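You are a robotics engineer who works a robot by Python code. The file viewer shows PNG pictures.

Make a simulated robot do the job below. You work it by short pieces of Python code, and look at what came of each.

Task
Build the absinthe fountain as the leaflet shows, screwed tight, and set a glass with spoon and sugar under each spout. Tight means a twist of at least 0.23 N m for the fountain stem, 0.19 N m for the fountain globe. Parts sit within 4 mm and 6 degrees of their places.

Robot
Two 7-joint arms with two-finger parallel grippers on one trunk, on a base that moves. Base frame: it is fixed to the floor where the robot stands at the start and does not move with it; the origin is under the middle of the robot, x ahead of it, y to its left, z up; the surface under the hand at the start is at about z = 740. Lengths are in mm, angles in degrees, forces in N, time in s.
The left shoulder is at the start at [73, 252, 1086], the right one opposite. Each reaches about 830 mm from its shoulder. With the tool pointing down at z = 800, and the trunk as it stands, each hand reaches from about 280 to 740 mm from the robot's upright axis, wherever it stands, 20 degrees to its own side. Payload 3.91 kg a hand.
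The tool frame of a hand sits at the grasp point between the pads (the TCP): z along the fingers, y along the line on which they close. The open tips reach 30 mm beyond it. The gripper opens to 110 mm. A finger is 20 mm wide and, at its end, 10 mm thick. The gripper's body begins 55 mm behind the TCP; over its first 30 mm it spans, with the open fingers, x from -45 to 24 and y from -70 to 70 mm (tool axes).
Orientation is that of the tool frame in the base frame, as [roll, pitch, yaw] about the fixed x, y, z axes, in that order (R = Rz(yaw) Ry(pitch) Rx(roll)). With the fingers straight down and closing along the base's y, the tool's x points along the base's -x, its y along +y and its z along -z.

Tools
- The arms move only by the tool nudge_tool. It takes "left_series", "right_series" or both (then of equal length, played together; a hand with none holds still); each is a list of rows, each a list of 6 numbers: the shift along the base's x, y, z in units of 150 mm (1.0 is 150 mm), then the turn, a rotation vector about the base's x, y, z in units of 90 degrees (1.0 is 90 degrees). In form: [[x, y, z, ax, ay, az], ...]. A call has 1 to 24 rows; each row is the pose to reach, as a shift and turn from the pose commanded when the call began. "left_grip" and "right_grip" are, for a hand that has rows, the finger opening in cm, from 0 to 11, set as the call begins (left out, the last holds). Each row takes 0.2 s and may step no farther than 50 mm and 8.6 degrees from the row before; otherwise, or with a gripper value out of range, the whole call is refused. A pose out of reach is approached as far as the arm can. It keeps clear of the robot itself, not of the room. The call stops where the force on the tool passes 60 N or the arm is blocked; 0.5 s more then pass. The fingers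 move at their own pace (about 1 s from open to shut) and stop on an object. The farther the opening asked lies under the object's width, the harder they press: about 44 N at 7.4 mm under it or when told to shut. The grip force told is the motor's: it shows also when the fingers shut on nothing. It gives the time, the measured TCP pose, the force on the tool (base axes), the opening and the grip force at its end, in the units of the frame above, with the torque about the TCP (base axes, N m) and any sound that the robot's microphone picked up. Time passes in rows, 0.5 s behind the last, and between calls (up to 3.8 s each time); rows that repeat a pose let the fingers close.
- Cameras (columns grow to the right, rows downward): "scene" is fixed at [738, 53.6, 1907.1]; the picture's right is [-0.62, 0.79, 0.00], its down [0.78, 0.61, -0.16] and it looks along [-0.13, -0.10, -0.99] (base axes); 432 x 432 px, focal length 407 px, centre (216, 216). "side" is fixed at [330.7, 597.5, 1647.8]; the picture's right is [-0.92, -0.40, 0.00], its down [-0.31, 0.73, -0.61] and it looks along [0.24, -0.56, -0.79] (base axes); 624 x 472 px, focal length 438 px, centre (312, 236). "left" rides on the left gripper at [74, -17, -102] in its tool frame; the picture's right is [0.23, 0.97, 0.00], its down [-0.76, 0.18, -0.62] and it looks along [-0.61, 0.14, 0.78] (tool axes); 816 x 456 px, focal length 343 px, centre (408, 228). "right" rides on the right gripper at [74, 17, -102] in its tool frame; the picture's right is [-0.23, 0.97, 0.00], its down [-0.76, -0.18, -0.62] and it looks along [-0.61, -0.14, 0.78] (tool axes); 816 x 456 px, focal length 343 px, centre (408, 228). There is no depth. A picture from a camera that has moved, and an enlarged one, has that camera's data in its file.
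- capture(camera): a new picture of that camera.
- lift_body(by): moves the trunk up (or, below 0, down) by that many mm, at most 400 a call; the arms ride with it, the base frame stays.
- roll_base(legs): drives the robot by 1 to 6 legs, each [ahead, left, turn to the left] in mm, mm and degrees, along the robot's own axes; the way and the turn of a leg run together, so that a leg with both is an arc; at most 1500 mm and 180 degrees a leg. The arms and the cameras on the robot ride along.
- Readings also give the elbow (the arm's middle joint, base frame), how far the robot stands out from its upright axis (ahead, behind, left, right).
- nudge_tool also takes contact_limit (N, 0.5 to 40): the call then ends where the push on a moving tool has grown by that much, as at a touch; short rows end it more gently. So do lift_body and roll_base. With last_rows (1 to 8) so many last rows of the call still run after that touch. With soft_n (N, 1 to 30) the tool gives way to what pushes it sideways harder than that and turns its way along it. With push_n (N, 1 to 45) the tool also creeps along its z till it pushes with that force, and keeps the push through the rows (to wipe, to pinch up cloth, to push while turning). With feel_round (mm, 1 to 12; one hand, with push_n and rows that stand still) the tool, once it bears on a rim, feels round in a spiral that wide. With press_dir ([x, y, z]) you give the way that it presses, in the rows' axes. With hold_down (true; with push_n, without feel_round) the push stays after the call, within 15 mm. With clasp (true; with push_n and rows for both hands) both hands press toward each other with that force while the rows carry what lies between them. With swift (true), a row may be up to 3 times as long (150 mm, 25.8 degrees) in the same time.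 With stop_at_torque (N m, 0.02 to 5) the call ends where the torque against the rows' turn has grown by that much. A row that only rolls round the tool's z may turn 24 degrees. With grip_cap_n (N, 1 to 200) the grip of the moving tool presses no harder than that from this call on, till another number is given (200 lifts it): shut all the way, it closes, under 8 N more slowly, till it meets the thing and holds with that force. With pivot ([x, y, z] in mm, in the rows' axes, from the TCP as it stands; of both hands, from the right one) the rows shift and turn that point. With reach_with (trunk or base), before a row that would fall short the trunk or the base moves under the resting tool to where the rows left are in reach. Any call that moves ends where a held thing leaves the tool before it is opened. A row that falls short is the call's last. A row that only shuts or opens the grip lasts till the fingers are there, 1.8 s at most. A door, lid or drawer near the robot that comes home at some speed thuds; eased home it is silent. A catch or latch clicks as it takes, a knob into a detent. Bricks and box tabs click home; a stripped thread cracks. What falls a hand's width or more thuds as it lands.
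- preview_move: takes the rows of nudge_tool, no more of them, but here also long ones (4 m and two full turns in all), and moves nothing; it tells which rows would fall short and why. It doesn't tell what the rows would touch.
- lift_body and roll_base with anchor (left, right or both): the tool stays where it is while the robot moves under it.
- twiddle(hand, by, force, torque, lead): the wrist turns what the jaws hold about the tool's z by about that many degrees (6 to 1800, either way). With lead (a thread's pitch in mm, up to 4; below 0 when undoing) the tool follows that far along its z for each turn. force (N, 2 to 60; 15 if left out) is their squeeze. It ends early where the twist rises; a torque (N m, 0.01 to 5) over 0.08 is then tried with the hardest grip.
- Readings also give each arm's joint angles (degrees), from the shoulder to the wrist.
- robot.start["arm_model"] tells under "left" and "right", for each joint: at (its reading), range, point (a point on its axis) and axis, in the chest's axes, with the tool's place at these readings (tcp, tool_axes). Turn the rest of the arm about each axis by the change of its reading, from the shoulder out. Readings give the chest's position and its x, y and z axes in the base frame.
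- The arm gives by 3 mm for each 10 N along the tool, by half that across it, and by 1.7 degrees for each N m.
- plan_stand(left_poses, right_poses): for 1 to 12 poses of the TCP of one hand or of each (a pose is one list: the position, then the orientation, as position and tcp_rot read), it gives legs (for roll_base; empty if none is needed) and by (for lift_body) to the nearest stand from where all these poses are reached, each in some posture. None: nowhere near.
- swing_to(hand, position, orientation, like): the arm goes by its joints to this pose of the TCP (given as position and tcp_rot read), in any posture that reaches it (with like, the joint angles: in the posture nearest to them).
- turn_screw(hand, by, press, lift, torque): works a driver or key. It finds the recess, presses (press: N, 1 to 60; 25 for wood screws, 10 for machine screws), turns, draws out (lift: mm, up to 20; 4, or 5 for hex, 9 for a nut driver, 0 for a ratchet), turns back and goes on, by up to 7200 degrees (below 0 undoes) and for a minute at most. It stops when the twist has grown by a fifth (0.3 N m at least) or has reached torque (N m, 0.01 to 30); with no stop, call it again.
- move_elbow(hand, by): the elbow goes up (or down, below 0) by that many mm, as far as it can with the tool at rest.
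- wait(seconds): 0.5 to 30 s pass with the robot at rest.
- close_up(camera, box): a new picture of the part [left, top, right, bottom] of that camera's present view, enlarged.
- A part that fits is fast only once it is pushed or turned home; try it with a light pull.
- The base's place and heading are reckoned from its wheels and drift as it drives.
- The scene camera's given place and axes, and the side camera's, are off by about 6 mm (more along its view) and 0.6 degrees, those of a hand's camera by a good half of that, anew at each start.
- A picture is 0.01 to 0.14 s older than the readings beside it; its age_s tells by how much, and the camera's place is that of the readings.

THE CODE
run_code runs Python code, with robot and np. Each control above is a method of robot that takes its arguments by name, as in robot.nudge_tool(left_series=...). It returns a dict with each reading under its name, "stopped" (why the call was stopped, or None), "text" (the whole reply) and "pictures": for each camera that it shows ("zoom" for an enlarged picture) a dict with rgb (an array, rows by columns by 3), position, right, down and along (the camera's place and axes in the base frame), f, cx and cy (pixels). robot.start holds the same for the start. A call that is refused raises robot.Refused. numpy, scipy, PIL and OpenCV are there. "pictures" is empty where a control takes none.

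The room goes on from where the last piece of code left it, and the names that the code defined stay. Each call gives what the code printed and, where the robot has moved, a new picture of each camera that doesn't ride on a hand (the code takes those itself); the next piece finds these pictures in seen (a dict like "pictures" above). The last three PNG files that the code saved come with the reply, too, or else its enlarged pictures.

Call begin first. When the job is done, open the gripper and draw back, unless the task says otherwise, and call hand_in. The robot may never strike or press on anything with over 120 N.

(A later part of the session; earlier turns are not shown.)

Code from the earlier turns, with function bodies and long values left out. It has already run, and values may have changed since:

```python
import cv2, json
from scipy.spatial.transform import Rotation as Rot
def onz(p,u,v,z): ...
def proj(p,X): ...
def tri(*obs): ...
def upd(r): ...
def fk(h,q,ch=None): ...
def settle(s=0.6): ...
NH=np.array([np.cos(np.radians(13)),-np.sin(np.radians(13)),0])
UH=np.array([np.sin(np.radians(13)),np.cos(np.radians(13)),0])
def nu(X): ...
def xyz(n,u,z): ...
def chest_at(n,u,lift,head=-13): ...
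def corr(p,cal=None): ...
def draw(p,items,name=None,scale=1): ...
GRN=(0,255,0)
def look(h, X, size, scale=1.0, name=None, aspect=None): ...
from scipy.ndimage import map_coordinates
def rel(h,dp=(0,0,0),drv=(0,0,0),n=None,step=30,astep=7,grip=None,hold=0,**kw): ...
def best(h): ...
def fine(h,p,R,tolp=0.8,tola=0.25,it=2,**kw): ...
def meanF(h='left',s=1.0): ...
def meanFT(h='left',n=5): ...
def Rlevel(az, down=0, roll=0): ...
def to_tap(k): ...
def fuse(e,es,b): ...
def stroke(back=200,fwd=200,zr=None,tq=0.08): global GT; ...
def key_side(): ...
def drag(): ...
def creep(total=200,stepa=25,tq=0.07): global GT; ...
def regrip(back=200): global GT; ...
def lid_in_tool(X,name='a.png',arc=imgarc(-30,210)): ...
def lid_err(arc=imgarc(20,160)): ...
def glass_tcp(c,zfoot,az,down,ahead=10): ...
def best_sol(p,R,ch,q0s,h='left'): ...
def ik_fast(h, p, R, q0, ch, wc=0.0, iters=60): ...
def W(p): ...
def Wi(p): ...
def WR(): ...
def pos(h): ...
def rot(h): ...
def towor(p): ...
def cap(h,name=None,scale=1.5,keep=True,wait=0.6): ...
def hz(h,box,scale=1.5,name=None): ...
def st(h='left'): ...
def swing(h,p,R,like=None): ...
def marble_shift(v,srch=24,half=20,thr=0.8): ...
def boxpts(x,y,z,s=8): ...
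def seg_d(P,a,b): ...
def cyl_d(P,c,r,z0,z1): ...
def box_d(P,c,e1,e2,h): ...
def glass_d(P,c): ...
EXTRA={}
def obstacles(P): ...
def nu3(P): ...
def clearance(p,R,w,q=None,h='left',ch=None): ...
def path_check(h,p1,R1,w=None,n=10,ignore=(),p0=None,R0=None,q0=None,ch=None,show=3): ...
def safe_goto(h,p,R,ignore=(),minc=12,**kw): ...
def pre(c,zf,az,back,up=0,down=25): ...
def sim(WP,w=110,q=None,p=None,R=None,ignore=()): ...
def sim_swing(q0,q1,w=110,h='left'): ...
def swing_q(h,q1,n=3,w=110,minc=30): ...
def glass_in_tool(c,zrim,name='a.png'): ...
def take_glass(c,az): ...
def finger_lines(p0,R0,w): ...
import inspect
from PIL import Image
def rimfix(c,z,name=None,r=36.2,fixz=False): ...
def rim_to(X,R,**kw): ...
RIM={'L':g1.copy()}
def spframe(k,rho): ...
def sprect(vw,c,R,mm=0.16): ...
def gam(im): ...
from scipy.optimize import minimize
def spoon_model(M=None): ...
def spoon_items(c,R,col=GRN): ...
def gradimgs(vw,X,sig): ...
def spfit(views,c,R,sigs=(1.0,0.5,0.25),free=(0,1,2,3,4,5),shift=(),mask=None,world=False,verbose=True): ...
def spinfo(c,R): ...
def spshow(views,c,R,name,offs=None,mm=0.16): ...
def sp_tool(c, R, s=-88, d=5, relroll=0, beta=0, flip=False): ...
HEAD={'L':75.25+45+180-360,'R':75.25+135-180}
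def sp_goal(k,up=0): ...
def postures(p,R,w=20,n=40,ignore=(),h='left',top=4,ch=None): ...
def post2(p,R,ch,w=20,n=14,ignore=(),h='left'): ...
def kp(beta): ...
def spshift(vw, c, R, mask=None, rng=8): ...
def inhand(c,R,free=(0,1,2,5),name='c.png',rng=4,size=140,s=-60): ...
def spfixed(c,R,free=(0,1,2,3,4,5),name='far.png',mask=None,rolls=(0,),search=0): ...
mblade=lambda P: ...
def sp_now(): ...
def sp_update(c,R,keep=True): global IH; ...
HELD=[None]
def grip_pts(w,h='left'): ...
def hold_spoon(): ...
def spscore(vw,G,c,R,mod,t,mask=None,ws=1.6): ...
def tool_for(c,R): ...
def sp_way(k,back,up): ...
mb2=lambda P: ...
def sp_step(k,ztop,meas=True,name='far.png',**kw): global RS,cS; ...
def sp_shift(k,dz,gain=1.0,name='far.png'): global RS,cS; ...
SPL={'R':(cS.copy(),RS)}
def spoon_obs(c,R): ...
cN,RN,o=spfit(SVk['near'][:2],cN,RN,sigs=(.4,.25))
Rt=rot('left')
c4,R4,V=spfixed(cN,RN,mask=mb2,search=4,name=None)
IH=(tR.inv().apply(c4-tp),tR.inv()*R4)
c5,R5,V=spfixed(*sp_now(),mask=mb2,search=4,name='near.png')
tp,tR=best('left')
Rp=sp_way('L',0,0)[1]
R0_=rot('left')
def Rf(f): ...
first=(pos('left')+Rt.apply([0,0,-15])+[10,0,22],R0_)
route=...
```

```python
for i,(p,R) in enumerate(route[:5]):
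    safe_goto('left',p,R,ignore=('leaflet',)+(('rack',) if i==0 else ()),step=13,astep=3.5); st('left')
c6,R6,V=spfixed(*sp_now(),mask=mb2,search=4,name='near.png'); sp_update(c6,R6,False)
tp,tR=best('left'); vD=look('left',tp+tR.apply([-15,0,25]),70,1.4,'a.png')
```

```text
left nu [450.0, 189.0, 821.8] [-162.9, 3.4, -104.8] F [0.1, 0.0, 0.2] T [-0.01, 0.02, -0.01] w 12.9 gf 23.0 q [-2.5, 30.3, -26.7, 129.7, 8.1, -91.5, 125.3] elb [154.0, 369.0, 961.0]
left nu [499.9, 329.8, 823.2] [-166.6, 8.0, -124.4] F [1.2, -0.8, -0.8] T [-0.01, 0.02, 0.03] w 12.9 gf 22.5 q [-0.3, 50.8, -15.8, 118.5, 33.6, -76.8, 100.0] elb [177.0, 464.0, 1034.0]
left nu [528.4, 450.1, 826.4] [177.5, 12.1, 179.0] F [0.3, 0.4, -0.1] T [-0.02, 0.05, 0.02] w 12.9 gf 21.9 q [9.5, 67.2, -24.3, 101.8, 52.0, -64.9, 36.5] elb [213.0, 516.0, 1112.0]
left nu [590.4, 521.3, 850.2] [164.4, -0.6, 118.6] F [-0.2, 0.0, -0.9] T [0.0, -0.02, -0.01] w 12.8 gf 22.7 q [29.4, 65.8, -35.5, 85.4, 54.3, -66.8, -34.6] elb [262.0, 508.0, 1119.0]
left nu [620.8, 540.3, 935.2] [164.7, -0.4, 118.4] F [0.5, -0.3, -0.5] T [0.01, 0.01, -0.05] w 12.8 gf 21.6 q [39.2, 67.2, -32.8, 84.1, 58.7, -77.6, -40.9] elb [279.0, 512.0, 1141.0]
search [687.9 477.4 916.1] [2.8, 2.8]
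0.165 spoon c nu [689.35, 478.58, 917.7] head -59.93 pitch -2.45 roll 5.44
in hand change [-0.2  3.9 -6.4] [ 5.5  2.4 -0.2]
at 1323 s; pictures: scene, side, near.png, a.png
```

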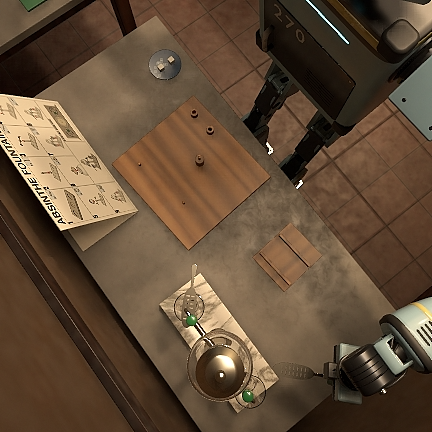

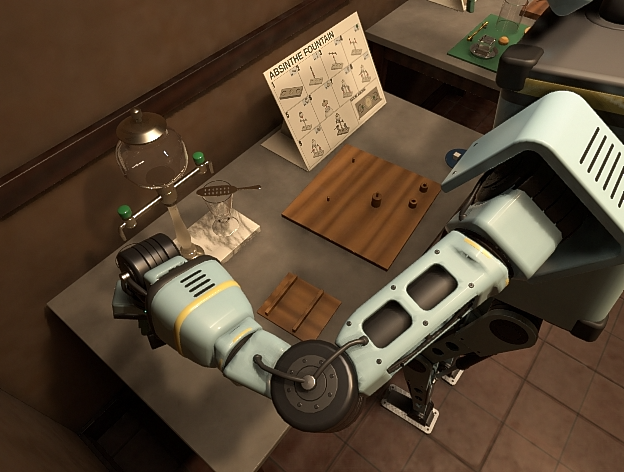

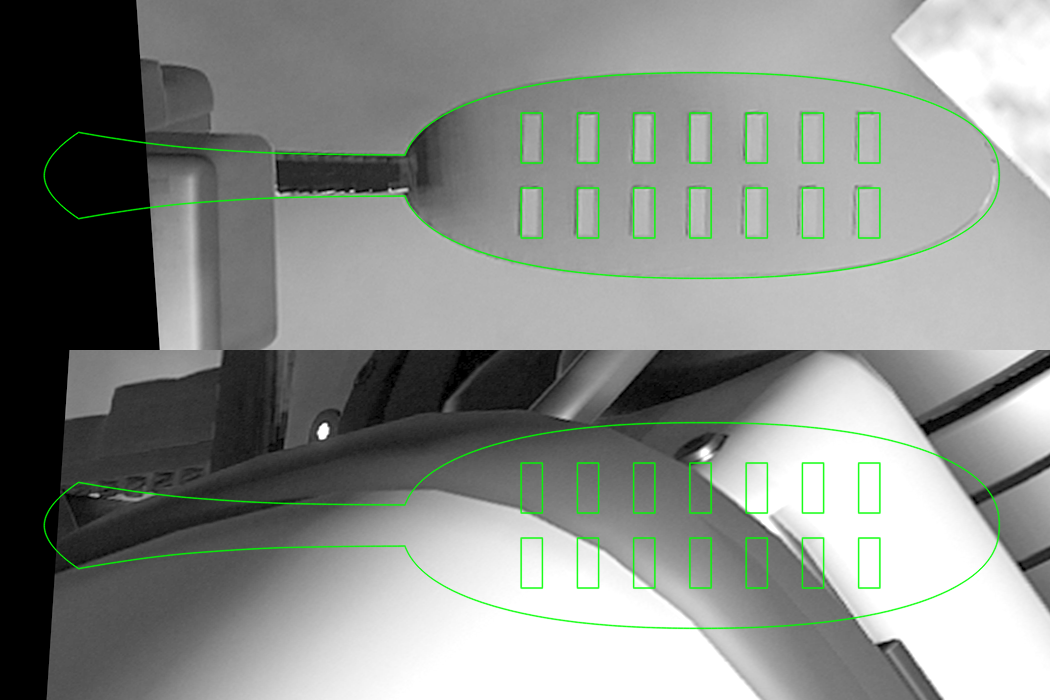

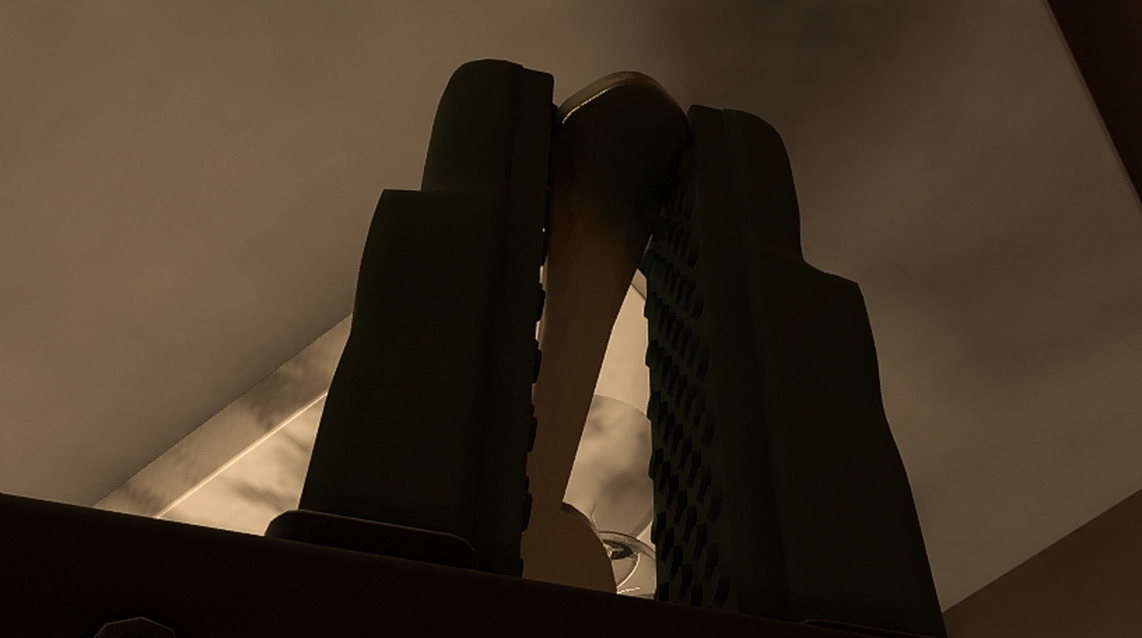

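```python
def spscene(c,R,mask=None,name='near.png',search=2.4):
    X=c+R.apply([-15,0,0]); v=look('scene',X,130,2)
    c1=spshift(v,c,R,mask,search); c1,R1,_=spfit([v],c1,R,free=(0,1,5),mask=mask,sigs=(.6,.3,.2))
    if name: spshow([v],c1,R1,name)
    return c1,R1,v
cp,Rp_=sp_now(); c6,R6,v=spscene(cp,Rp_,mb2,None); print('scene minus kin',nu(c6-cp))
p,R=sp_way('L',70,16); safe_goto('left',p,R,ignore=('leaflet',),step=10,minc=10); st('left')
p,R=sp_way('L',0,12); safe_goto('left',p,R,ignore=('leaflet',),step=7,minc=8,contact_limit=3); fine('left',p,R); settle(); st('left')
mL=lambda P:(P[:,0]>-62)&(P[:,0]<-8)
cp,Rp_=sp_now(); cS,RS,v=spscene(cp,Rp_,mL); print('kin',nu(cp),'goal',nu(sp_goal('L',12)[0]))
look('side',RIM['L'],200,1.3,'b.png'); look('scene',RIM['L'],170,1.6,'a.png')
```

```text
spoon c nu [689.47, 480.8, 910.49] head -59.92 pitch -0.08 roll -0.02
   score 0.183 shifts []
scene minus kin [1.9 3.4 0. ]
left nu [683.3, 570.3, 935.5] [164.6, -0.4, 118.4] F [0.2, 0.2, -0.2] T [0.02, 0.02, -0.01] w 12.8 gf 22.6 q [54.1, 55.5, -35.6, 61.6, 53.0, -78.7, -54.1] elb [345.0, 476.0, 1126.0]
left nu [730.7, 519.1, 931.4] [164.7, -0.4, 118.4] F [0.2, -0.7, -0.4] T [0.01, 0.0, -0.03] w 12.8 gf 22.0 q [61.0, 46.3, -38.7, 54.6, 47.4, -79.7, -52.1] elb [391.0, 439.0, 1122.0]
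spoon c nu [795.06, 457.05, 906.71] head -60.34 pitch -0.0 roll 0.09
   score 0.173 shifts []
kin [797.6 456.9 906.7] goal [797.9 457.2 907.1]
at 1335 s; pictures: scene, side, near.png, b.png, a.png
```

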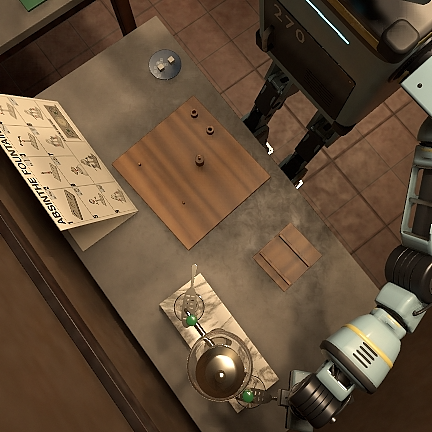

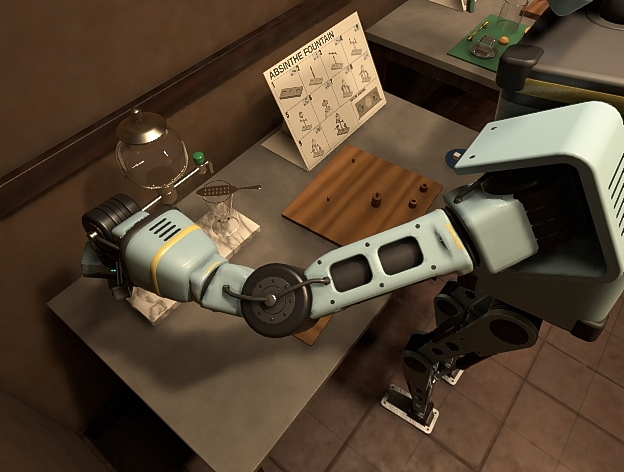

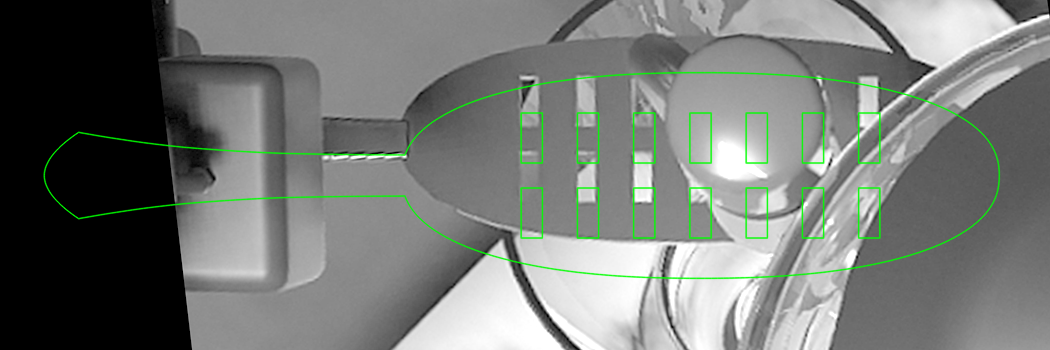

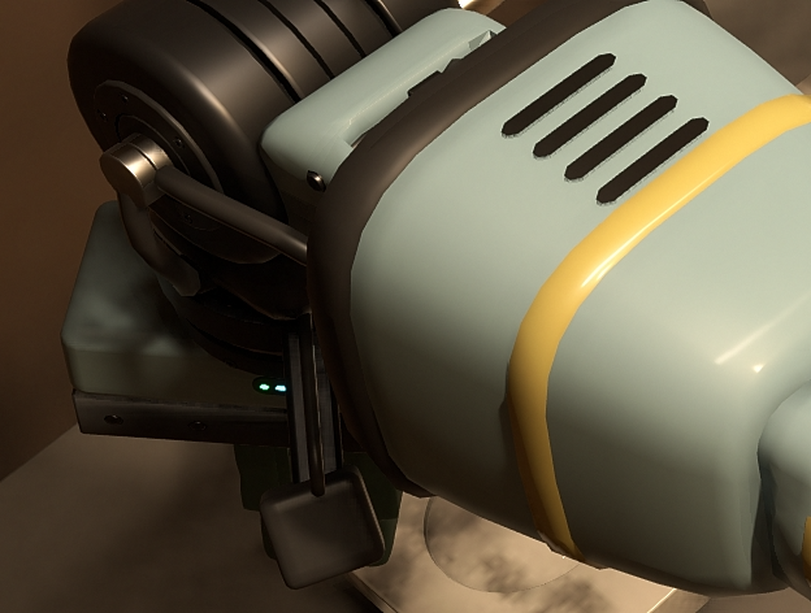

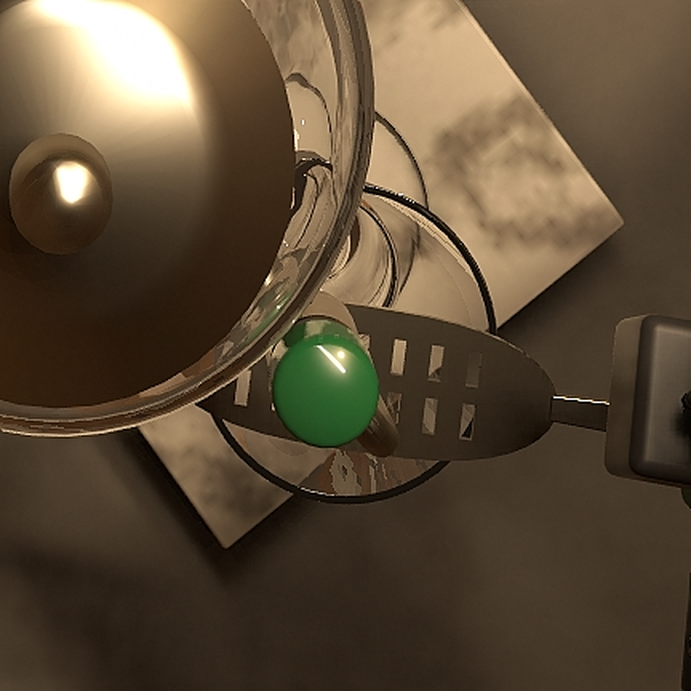

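```python
cS,RS,v=spscene(cp,Rp_,mL,search=7,name='b.png'); print('scene minus kin',nu(cS-cp))
def spL_shift(dz,gain=1.0,name='near.png'):
    global cS,RS
    cg,Rg_=sp_goal('L'); d=np.r_[gain*(cg-cS)[:2],dz]; z0=best('left')[0][2]
    r=rel('left',d,n=max(3,int(np.linalg.norm(d)/1.5)),hold=2,contact_limit=2); settle(); st('left'); F,T=meanFT('left'); print('F,T',F.round(2).tolist(),T.round(3).tolist())
    cS,RS,v=spscene(cS+d,RS,mL,name); print('err nu',nu(cS-cg)[:2],'z',cS[2].round(2),'kin z',sp_now()[0][2].round(2)); return F,T
F,T=meanFT('left'); print(F.round(2).tolist(),T.round(3).tolist())
F,T=spL_shift(-6)
```

```text
spoon c nu [799.07, 461.39, 906.72] head -60.44 pitch -0.0 roll 0.09
   score 0.332 shifts []
scene minus kin [1.4 4.5 0. ]
[0.04, -0.04, -0.17] [0.012, 0.0, -0.01]
left nu [728.7, 517.3, 924.1] [164.7, -0.4, 118.4] F [-0.3, 0.5, 0.0] T [0.04, 0.01, -0.01] w 12.7 gf 21.7 q [60.2, 46.2, -38.7, 55.3, 47.3, -79.3, -51.4] elb [388.0, 445.0, 1118.0]
F,T [0.02, 0.04, -0.29] [0.018, 0.012, -0.002]
spoon c nu [797.58, 457.65, 900.72] head -60.57 pitch -0.0 roll 0.09
   score 0.338 shifts []
err nu [-0.4  0.5] z 900.72 kin z 900.2
at 1343 s; pictures: scene, side, b.png, near.png
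```

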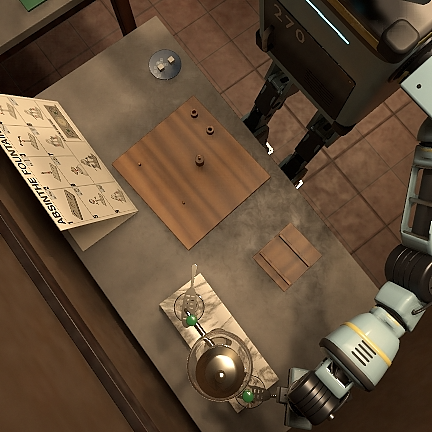

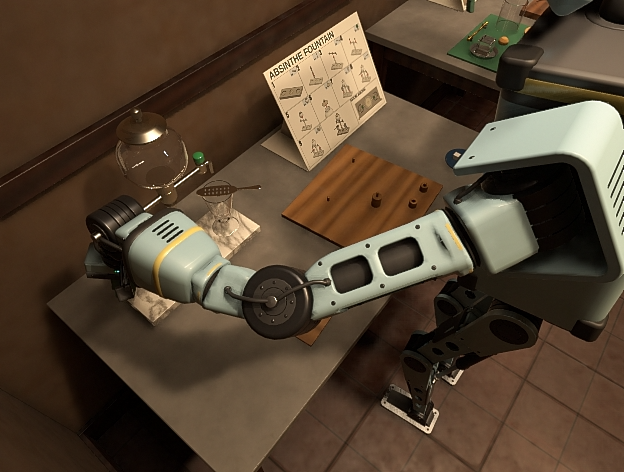

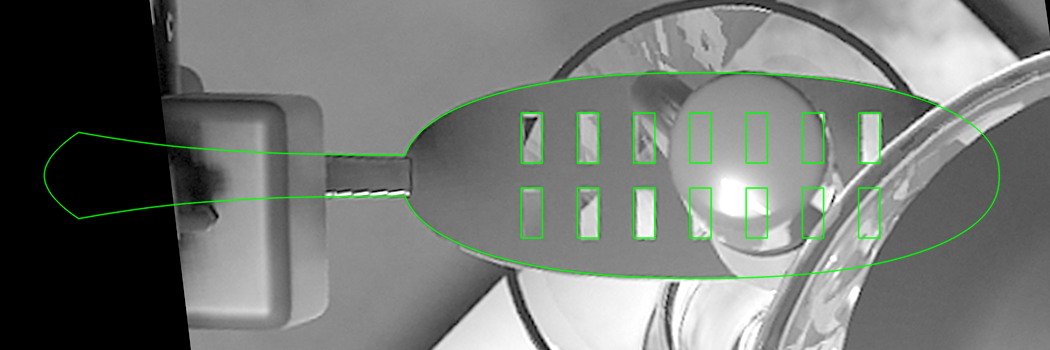

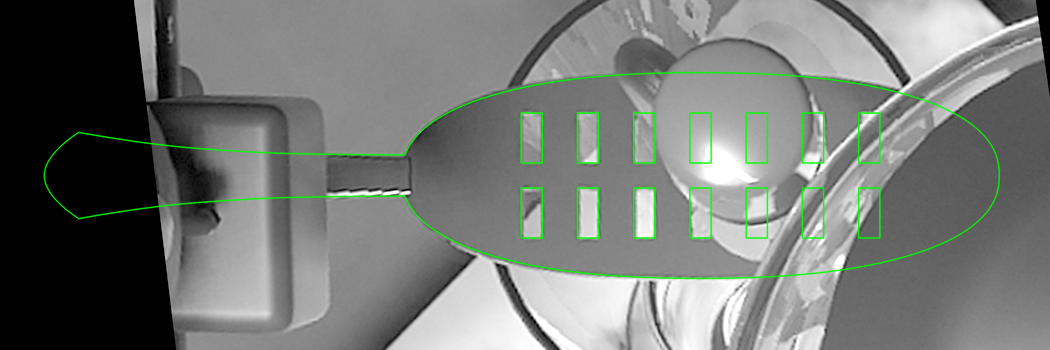

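```python
wax=RS.apply([0,1,0]); print('free torque',T@wax)
for dz in (-3,-1.2,-1.0,-1.0,-1.0,-1.0,-1.0):
    F,T=spL_shift(dz,gain=0.6 if dz<-1.1 else 0); print('   moment',round(float(T@wax),3))
    if T@wax<-0.008 or F[2]>0.2: break
```

```text
free torque 0.021570167254785094
left nu [728.3, 515.0, 920.7] [164.7, -0.4, 118.4] F [0.1, 0.0, -0.9] T [0.01, -0.02, 0.03] w 12.7 gf 22.0 q [59.8, 46.1, -38.7, 55.4, 47.2, -79.0, -51.2] elb [390.0, 440.0, 1115.0]
F,T [0.02, -0.04, -0.33] [0.034, 0.014, 0.0]
spoon c nu [797.04, 456.11, 897.71] head -60.65 pitch -0.0 roll 0.09
   score 0.355 shifts []
err nu [-0.9 -1.1] z 897.71 kin z 896.92
   moment 0.036
left nu [728.7, 517.0, 920.2] [164.7, -0.4, 118.4] F [0.0, -0.1, -0.6] T [0.02, -0.03, -0.01] w 12.7 gf 21.6 q [59.9, 46.1, -38.7, 55.1, 47.2, -78.9, -51.4] elb [390.0, 440.0, 1115.0]
F,T [-0.09, 0.08, -0.35] [0.016, 0.008, 0.01]
spoon c nu [797.17, 456.88, 896.51] head -60.67 pitch -0.0 roll 0.09
   score 0.343 shifts []
err nu [-0.8 -0.3] z 896.51 kin z 896.75
   moment 0.018
left nu [729.5, 517.0, 920.1] [164.7, -0.4, 118.4] F [0.9, 0.5, -0.3] T [0.02, 0.02, 0.03] w 12.7 gf 21.1 q [60.0, 45.8, -38.7, 54.4, 47.1, -78.6, -51.7] elb [389.0, 439.0, 1118.0]
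F,T [-0.23, 0.04, -0.14] [0.03, 0.012, 0.002]
spoon c nu [797.79, 457.72, 895.52] head -60.73 pitch -0.0 roll 0.09
   score 0.347 shifts []
err nu [-0.2  0.5] z 895.52 kin z 895.75
   moment 0.032
left nu [730.3, 516.0, 919.4] [164.7, -0.4, 118.4] F [-0.1, -0.3, -0.3] T [0.01, -0.02, -0.01] w 12.7 gf 21.7 q [60.0, 45.8, -38.7, 54.3, 47.1, -78.5, -51.7] elb [392.0, 440.0, 1115.0]
F,T [-0.34, 0.02, -0.28] [0.014, 0.014, 0.0]
spoon c nu [797.86, 457.65, 894.52] head -60.73 pitch -0.0 roll 0.09
   score 0.342 shifts []
err nu [-0.1  0.4] z 894.52 kin z 894.07
   moment 0.019
left nu [729.3, 516.5, 917.3] [164.6, -0.3, 118.4] F [0.3, 0.1, 0.7] T [-0.05, -0.03, 0.01] w 12.7 gf 21.9 q [59.8, 45.8, -38.7, 54.2, 47.1, -78.3, -51.7] elb [389.0, 441.0, 1116.0]
F,T [-0.1, -0.04, 0.19] [-0.026, -0.018, -0.01]
spoon c nu [797.8, 457.7, 893.52] head -60.76 pitch -0.0 roll 0.09
   score 0.35 shifts []
err nu [-0.1  0.5] z 893.52 kin z 893.64
   moment -0.032
at 1370 s; pictures: scene, side, near.png
```

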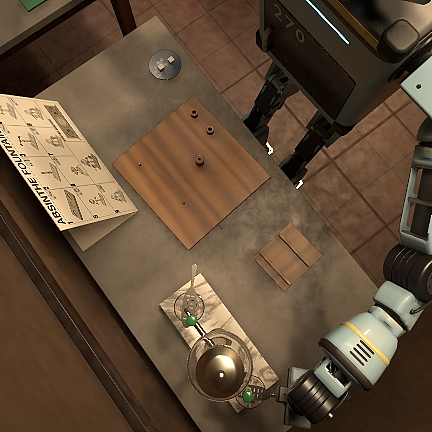

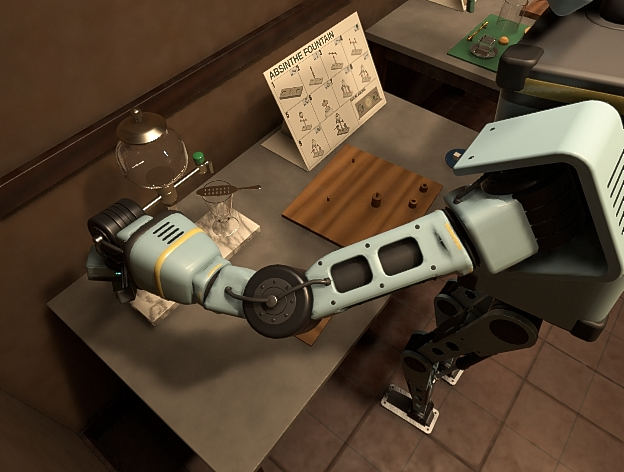

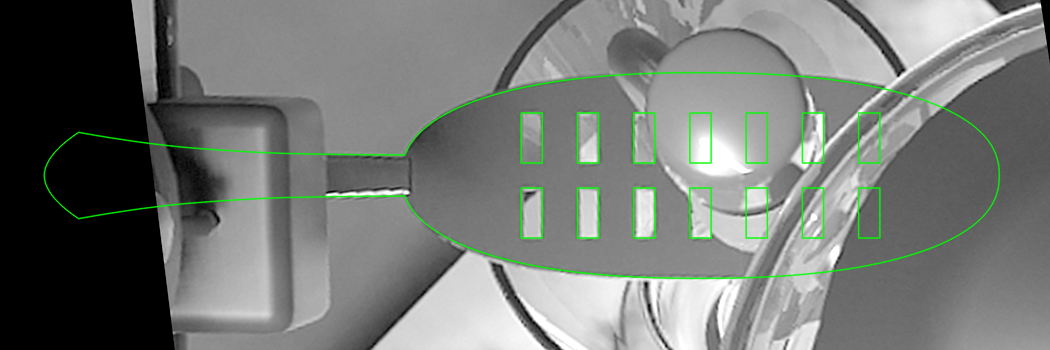

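```python
r=rel('left',grip=2.4,hold=4); HELD[0]=None; r=rel('left',grip=3.6,hold=3)
r=rel('left',rot('left').apply([6,0,-28]),step=7,contact_limit=3); settle(); st('left')
EXTRA['spoonL']=spoon_obs(cS,RS)
safe_goto('left',xyz(600,540,960),rot('left'),step=15,minc=10); st('left')
safe_goto('left',xyz(520,560,930),Rot.from_euler('z',50,degrees=True)*rot('left'),step=20,astep=5); st('left')
for k,(c_,R_) in {'L':(cS,RS),'R':SPL['R']}.items():
    R_=Rot.from_euler('z',R_.as_euler('ZYX',degrees=True)[0],degrees=True)
    c_,R_,V=spfixed(c_,R_,search=2.4,free=(0,1,2,4,5),name=k+'.png'); SPL[k]=(c_,R_); print(k,'err nu',nu(c_-RIM[k]),'head goal',HEAD[k]); EXTRA['spoon'+k]=spoon_obs(c_,R_)
```

```text
left nu [721.3, 515.0, 942.0] [164.6, -0.3, 118.5] F [0.4, 0.0, -0.2] T [0.03, 0.01, -0.01] w 35.4 gf 0.2 q [59.1, 48.7, -37.6, 60.8, 48.2, -82.3, -49.5] elb [380.0, 451.0, 1120.0]
left nu [600.3, 539.6, 962.5] [164.6, -0.4, 118.3] F [0.1, -0.6, 0.1] T [-0.02, 0.02, -0.01] w 35.4 gf 0.0 q [36.5, 73.2, -31.3, 90.4, 62.8, -78.1, -38.4] elb [256.0, 527.0, 1166.0]
left nu [518.3, 561.9, 929.4] [164.6, -0.3, 168.6] F [0.0, 0.7, 0.2] T [0.0, -0.01, 0.04] w 35.4 gf 0.1 q [23.0, 80.8, -29.7, 95.9, 64.0, -79.7, 15.2] elb [226.0, 539.0, 1194.0]
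search [798.5 458.5 892.6] [0.1, 0.1]
0.279 spoon c nu [798.17, 457.83, 893.64] head -61.02 pitch 0.29 roll 0.0
L err nu [0.2 0.6 2.6] head goal -59.75
search [789.2 216.1 893.3] [0.0, 0.0]
0.297 spoon c nu [789.27, 216.14, 893.22] head 30.42 pitch -0.36 roll -0.0
R err nu [ 0.1 -0.5  2.8] head goal 30.25
at 1382 s; pictures: scene, side, L.png, R.png
```

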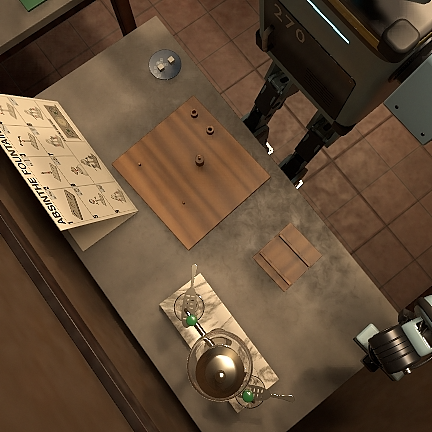

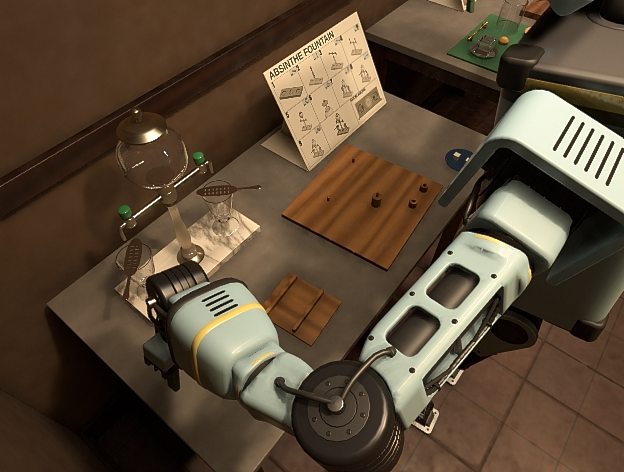

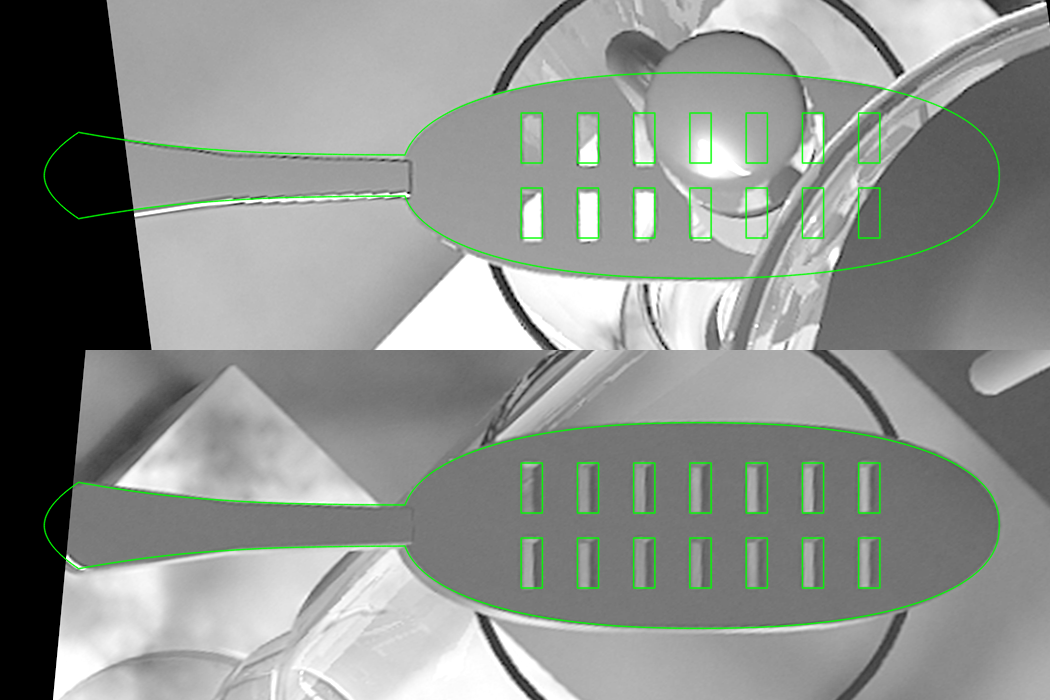

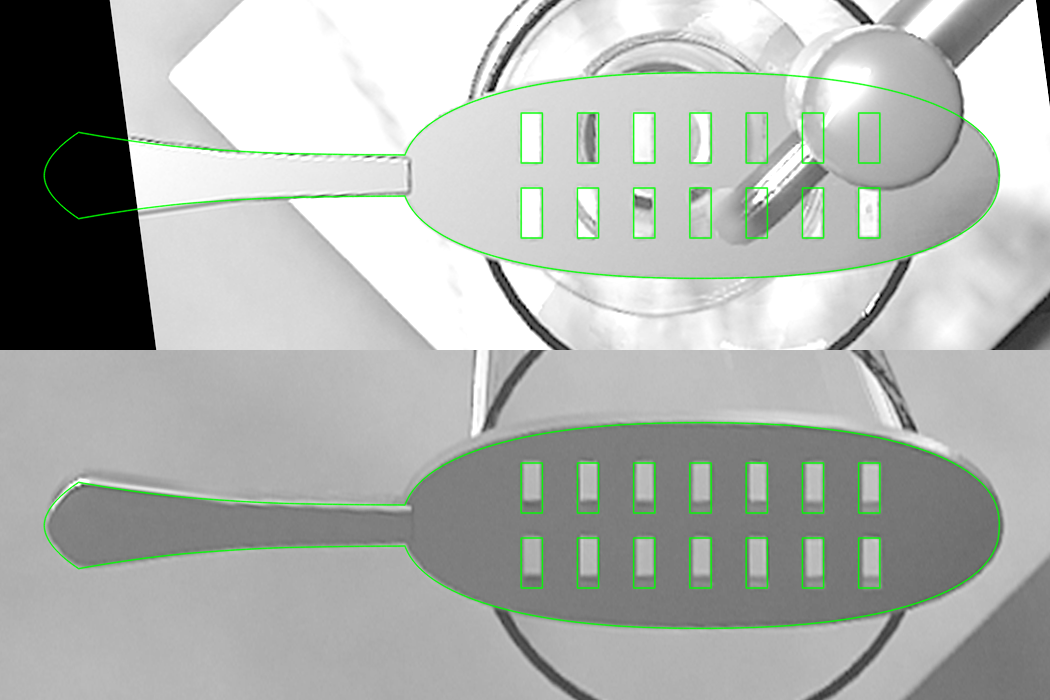

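```python
PL=xyz(415,-400,755)
sa=look('scene',PL,110,1.6,'a.png'); sb=look('side',PL,110,1.6,'b.png')
sc=corr(cap('scene',keep=False)); sd=corr(cap('side',keep=False))
for (a,b) in [((200,159),(376,196)),((210,130),(413,201)),((194,113),(424,185)),((139,164),(354,158)),((184,203),(328,196))]:
    X,e=tri((sc,*a),(sd,*b)); print(nu(X),e)
```

```text
[519.5 -84.1 788. ] [1.6, 1.6]
[ 437.9 -140.1  771.5] [0.5, 0.5]
[ 441.8 -209.7  772.5] [0.5, 0.5]
[ 659.8 -189.8  767.2] [0.9, 0.9]
[630.7 -17.5 773.1] [0.5, 0.5]
at 1383 s; pictures: scene, side, a.png, b.png
```

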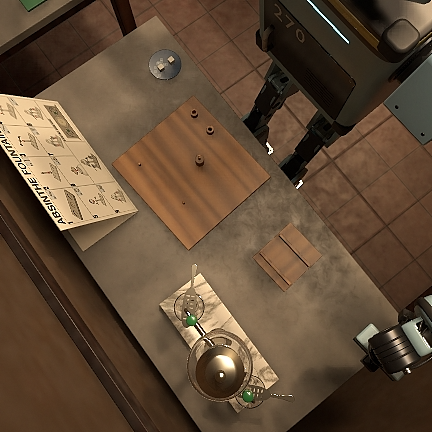

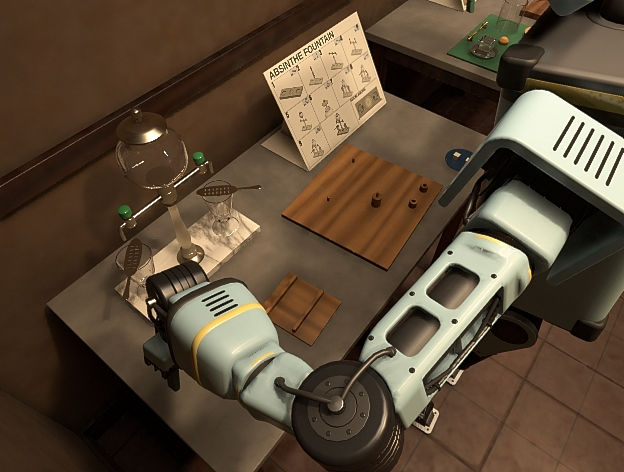

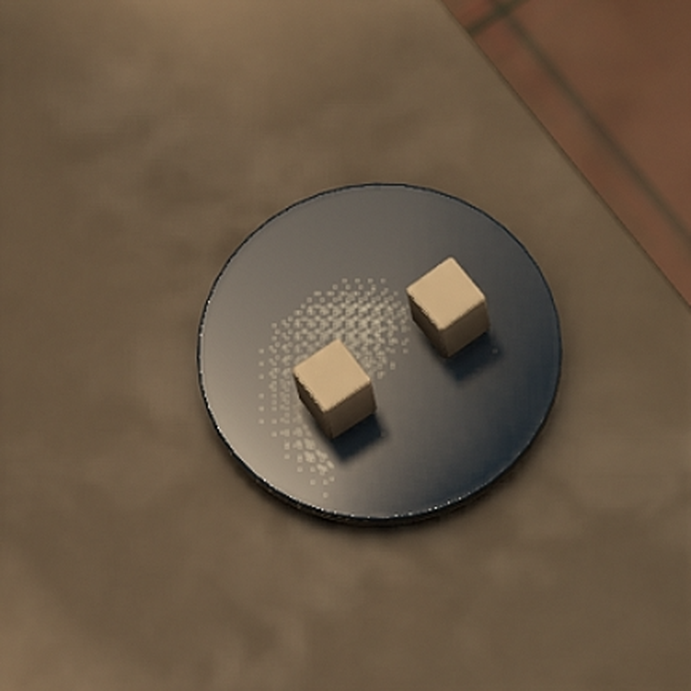

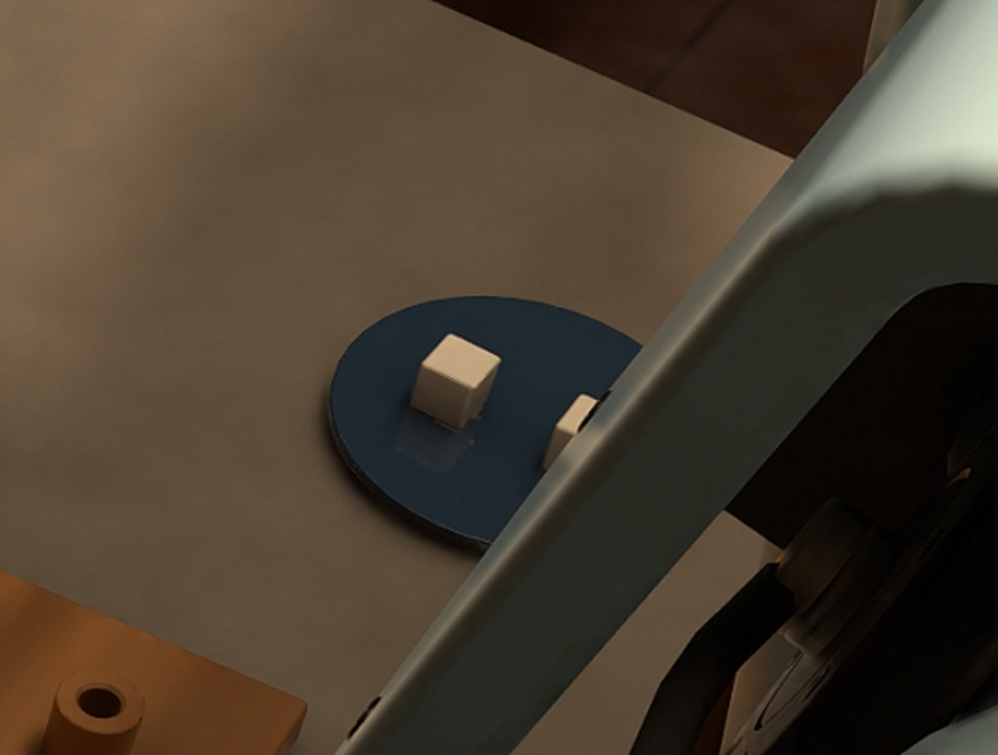

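```python
XA,e=tri((sa,332,375),(sb,460,361)); print('A top',nu(XA),e)
CS=[16.0]
CV=np.array([[x,y,z] for x in(-1,1) for y in(-1,1) for z in(-1,1)],float)
CE=[(i,j) for i in range(8) for j in range(i+1,8) if np.abs(CV[i]-CV[j]).sum()==2]
def cube_edges(vw,c,R,s=None):
    s=(s or CS[0])/2; o=R.inv().apply(vw['position']-c); out=[]
    for i,j in CE:
        m=(CV[i]+CV[j])/2; vis=[o[k]*m[k]>s for k in range(3) if m[k]!=0]
        if any(vis):
            f=0.965 if not all(vis) else 0.98
            out.append((c+R.apply(CV[i]*s*f),c+R.apply(CV[j]*s*f)))
    return out
def cube_items(vw,c,R,col=GRN): return [(np.array([a,b]),col,'line') for a,b in cube_edges(vw,c,R)]
def cuscore(vw,G,c,R,s=None,vis=None):
    E=cube_edges(vw,c,R,s); t=np.linspace(.12,.88,9)[:,None]
    A=np.vstack([a+(b-a)*t for a,b in E]);B=np.vstack([(b-a)/16+0*t for a,b in E])
    if vis is not None: k=vis(vw,A); A=A[k];B=B[k]
    if len(A)==0: return 0
    uv=proj(vw,A);tv=proj(vw,A+B*0.5)-uv; tv/=np.linalg.norm(tv,axis=1)[:,None]+1e-9; uv=uv-0.5
    gx=map_coordinates(G[0],[uv[:,1],uv[:,0]],order=1);gy=map_coordinates(G[1],[uv[:,1],uv[:,0]],order=1)
    return np.sqrt(np.abs(gx*tv[:,1]-gy*tv[:,0])+1e-3).mean()
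def cuinfo(c,R): print('cube c nu',nu(c).round(2).tolist(),'ypr',R.as_euler('ZYX',degrees=True).round(2).tolist())
def cufit(views,c,R,free=(0,1,2,5),sigs=(1.2,.6,.3),vis=None,name=None,size=False):
    free=list(free); x=np.zeros(len(free)+size); sc=np.array([1,1,1,4,4,4.])
    def pose(x):
        y=np.zeros(6);y[free]=x[:len(free)];y*=sc; return c+y[:3],Rot.from_rotvec(np.radians(y[3:]))*R
    for sg in sigs:
        G=[gradimgs(vw,c,sg) for vw in views]
        f=lambda x:-sum(cuscore(vw,g,*pose(x),s=CS[0]+(x[-1] if size else 0),vis=vis) for vw,g in zip(views,G))
        for rep in range(2):
            s=minimize(f,x,method='Nelder-Mead',options=dict(initial_simplex=np.vstack([x,x+np.eye(len(x))*sg*1.2]),xatol=0.02,fatol=1e-5,maxfev=600)); x=s.x
    c1,R1=pose(x); print(round(-s.fun/len(views),3),end=' '); cuinfo(c1,R1)
    if size: print('size',CS[0]+x[-1])
    if name:
        ims=[]
        for vw in views:
            im=draw(vw,cube_items(vw,c1,R1)); uv=proj(vw,c1); h=26*vw['f']/((c1-vw['position'])@vw['along'])
            ims.append(cv2.warpAffine(im,np.array([[250/h,0,250-uv[0]*250/h],[0,250/h,250-uv[1]*250/h]]),(500,500),flags=cv2.INTER_CUBIC))
        Image.fromarray(np.hstack(ims)).save(name)
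    return c1,R1
Rz=lambda a:Rot.from_euler('z',a,degrees=True)
CU={}
CU['A']=cufit([sa,sb],XA-[0,0,8],Rz(-12),name='a.png',size=True)
XB=onz(sa,446,292,CU['A'][0][2]+8)
CU['B']=cufit([sa],XB-[0,0,8],Rz(-11),free=(0,1,5),name='b.png')
```

```text
A top [ 425.4 -392.   760.8] [0.0, 0.0]
0.364 cube c nu [425.32, -392.77, 752.23] ypr [-16.78, 0.0, 0.0]
size 16.184546092135754
0.39 cube c nu [386.54, -392.02, 752.23] ypr [-15.09, 0.0, 0.0]
at 1383 s; pictures: a.png, b.png
```

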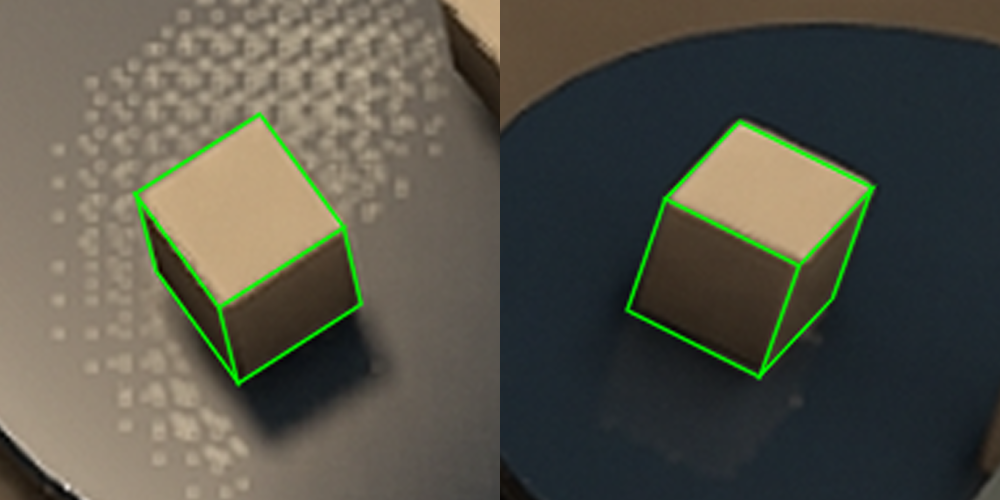

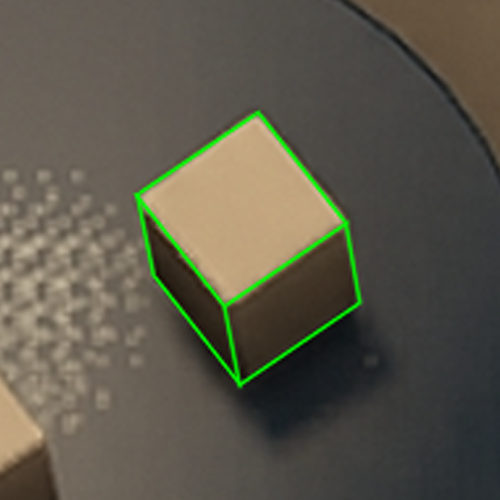

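```python
PEGS=[(519.5,-84,800,14),(438,-140,773,13),(442,-210,773,13),(660,-190,775,5),(631,-17,778,5)]
_obs=globals().get('_obs',obstacles)
def obstacles(P):
    o=_obs(P); o['board']=np.min([box_d(P,xyz(553,-80,745),NH,UH,np.array([170,185,8]))]+[cyl_d(P,xyz(n,u,0),r,740,z) for n,u,z,r in PEGS],axis=0)
    o['leaflet']=np.where(o['leaflet']==20,np.maximum(20,np.linalg.norm(nu3(P)[:,:2]-[np.float64(800),-87],axis=1)-80),o['leaflet'])
    return o
EXTRA['plate']=lambda P:cyl_d(P,xyz(406,-392,0),51,740,744.3)
def cu_tool(c,az,down=35,zc=24,low=2.3):
    # cube centre at tool z=zc, and the lower tip corner 'low' above the cube's underside
    d=np.radians(down); xc=((8-low)-(30-zc)*np.sin(d))/np.cos(d)-10; R=Rlevel(az,down); return c-R.apply([xc,0,zc]),R
CG={k:np.r_[SPL[k][0][:2]*0.3+RIM[k][:2]*0.7,SPL[k][0][2]+8] for k in 'LR'}
KP={'A':cu_tool(CU['A'][0],-106.8),'B':cu_tool(CU['B'][0],-105.1),'L':cu_tool(CG['L'],-14.75),'R':cu_tool(CG['R'],-14.75)}
print(KP['A'][1].inv().apply(CU['A'][0]-KP['A'][0]))
for k in 'LR':
    cl=clearance(*KP[k],24); print(k,[(a,round(b,1)) for a,b in sorted(cl.items(),key=lambda a:a[1])[:7]])
for (n_,u_,lf) in [(177,-37,60),(177,-200,60),(177,-200,140),(120,-250,60),(150,-320,100),(220,-250,100)]:
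    ch=chest_at(n_,u_,lf); print('== stand',n_,u_,lf)
    for k,(p,R) in KP.items():
        if k=='A': continue
        o=post2(p,R,ch); print('  ',k,' | '.join(f"{np.round(q).astype(int).tolist()} mg{m:.0f} c{d:.0f}" for q,m,kk,d in o[:4]))
```

```text
[-7.2 -0.  24. ]
L [(('finger', 'spoonL'), np.float64(2.2)), (('finger', 'G2'), np.float64(4.9)), (('finger', 'spout'), np.float64(20.6)), (('finger', 'tap'), np.float64(32.3)), (('body', 'tap'), np.float64(36.1)), (('body', 'spoonL'), np.float64(42.5)), (('finger', 'manifold'), np.float64(43.6))]
R [(('finger', 'spoonR'), np.float64(2.2)), (('finger', 'G1'), np.float64(4.5)), (('finger', 'spout'), np.float64(21.9)), (('body', 'globe'), np.float64(25.5)), (('finger', 'tap'), np.float64(33.4)), (('body', 'tap'), np.float64(37.7)), (('body', 'spoonR'), np.float64(41.4))]
== stand 177 -37 60
   B [27, -23, -64, 78, 22, -52, 146] mg0 c-32 | [40, -19, -77, 78, -153, 46, -18] mg4 c-43 | [74, -21, -110, 78, 28, -29, -146] mg2 c-48
   L [58, 71, -42, 94, -128, 34, 27] mg36 c82 | [42, 55, -9, 94, -131, 49, 9] mg33 c82 | [80, 75, -70, 94, 51, -28, -143] mg29 c82 | [54, 9, 36, 94, 22, -81, 144] mg28 c43
   R [69, 50, -57, 113, 20, -65, -121] mg31 c83 | [-47, 138, 41, 113, 18, -49, -68] mg9 c83 | [44, -17, 14, 113, -5, -77, 159] mg6 c42 | [54, 39, -34, 113, -164, 70, 42] mg0 c83
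== stand 177 -200 60
   B [75, 7, -110, 110, 15, -34, -141] mg30 c-28 | [22, 3, -60, 110, -150, 61, -35] mg14 c-44 | [8, -8, -47, 110, 26, -70, 127] mg15 c-46
   L [66, 70, -45, 61, -78, 33, -31] mg59 c70 | [52, 58, -7, 61, -102, 48, -31] mg59 c70 | [92, 16, 85, 61, -14, -80, 97] mg35 c70 | [57, 39, 24, 61, 50, -66, 139] mg33 c70
   R [59, 67, -44, 105, 37, -44, -137] mg35 c70 | [-42, 116, 35, 105, 17, -27, -84] mg24 c70 | [52, -3, 34, 105, 13, -83, 145] mg20 c50 | [40, 46, -9, 105, -144, 58, 18] mg20 c70
== stand 177 -200 140
   B [62, 5, -115, 92, 10, -18, -138] mg28 c-35 | [4, -6, -44, 92, 37, -58, 118] mg17 c-39 | [7, -3, -49, 92, -142, 55, -58] mg20 c-45 | [32, 9, -80, 92, -138, 35, -25] mg26 c-45
   L [61, 54, -48, 35, -65, 33, -56] mg33 c82 | [54, 44, -4, 35, -105, 45, -54] mg33 c82 | [78, 24, 96, 34, -17, -60, 93] mg32 c81 | [55, 37, 20, 34, 54, -52, 121] mg32 c82
   R [70, 62, -83, 89, 24, -28, -115] mg55 c83 | [42, 54, -40, 89, 32, -37, -146] mg26 c83 | [39, -3, 34, 89, 15, -66, 140] mg20 c68 | [33, 43, -18, 89, -147, 44, 16] mg17 c83
== stand 120 -250 60
   B [83, 16, -113, 111, 20, -24, -142] mg30 c-29 | [14, -4, -39, 111, 36, -74, 125] mg19 c-37 | [31, 11, -58, 111, -137, 59, -35] mg27 c-43
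   L 
   R [70, 62, -51, 86, -130, 37, 27] mg34 c61 | [53, 48, -18, 86, -135, 50, 9] mg29 c55 | [60, 5, 34, 86, 15, -76, 143] mg28 c28 | [120, 64, -122, 86, 43, -19, -118] mg25 c70
== stand 150 -320 100
   B [74, 26, -117, 114, 9, -18, -141] mg30 c-35 | [1, 2, -30, 114, 44, -74, 113] mg25 c-39 | [15, 19, -49, 114, -130, 57, -49] mg30 c-39 | [41, 31, -80, 114, -131, 35, -24] mg30 c-45
   L 
   R [67, 66, -62, 76, -112, 23, 12] mg52 c78 | [46, 55, -22, 76, -120, 38, -2] mg44 c50 | [93, -3, 99, 75, -22, -72, 87] mg20 c15 | [-53, 127, 19, 76, -67, -11, 10] mg13 c83
== stand 220 -250 100
   B [18, 16, -67, 113, -147, 49, -31] mg17 c-30 | [63, 15, -114, 113, 4, -31, -140] mg31 c-30 | [-6, -2, -41, 113, 31, -67, 117] mg21 c-44
   L [57, 67, -40, 47, -63, 36, -53] mg45 c82 | [48, 55, -1, 47, -96, 49, -50] mg45 c81 | [51, 45, 22, 47, 62, -60, 126] mg45 c74 | [54, 65, -31, 47, 110, -38, 128] mg44 c82
   R [61, 76, -64, 102, 32, -28, -126] mg42 c83 | [105, 76, -117, 102, 19, -23, -102] mg30 c83 | [40, 3, 38, 102, 22, -79, 142] mg26 c28 | [24, 49, -2, 102, -139, 49, 11] mg25 c75
at 1383 s; pictures: none, as the robot has not moved
```

```python
cl=clearance(*KP['B'],24); print([(a,round(float(b),1)) for a,b in sorted(cl.items(),key=lambda a:a[1])[:7]])
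ch=chest_at(177,-200,100)
for q,m,kk,d in post2(*KP['B'],ch): print(np.round(q),m,kk,d,[nu(j).round() for j in fk('left',q,ch)[2][[3,5]]])
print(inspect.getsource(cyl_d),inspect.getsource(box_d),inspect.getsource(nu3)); print(EXTRA.keys())
```

```text
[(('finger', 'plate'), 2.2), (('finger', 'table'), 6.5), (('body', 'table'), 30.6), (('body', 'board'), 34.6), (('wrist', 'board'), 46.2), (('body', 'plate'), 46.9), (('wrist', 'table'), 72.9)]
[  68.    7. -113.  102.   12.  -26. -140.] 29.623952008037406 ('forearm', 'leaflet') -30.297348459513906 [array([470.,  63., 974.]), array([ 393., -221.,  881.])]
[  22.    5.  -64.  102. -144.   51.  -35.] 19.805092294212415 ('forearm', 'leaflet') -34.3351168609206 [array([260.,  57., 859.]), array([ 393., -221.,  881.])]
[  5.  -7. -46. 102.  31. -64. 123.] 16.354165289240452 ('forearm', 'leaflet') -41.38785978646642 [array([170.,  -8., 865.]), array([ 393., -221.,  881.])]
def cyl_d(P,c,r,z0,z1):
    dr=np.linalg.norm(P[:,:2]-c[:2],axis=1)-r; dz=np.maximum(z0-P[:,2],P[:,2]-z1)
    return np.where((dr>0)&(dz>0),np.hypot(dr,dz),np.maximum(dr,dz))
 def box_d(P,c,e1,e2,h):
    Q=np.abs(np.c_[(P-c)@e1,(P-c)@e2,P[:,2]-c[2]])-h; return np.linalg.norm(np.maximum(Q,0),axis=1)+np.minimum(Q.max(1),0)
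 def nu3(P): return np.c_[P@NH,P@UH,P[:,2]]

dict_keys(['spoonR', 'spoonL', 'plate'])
at 1383 s; pictures: none, as the robot has not moved
```

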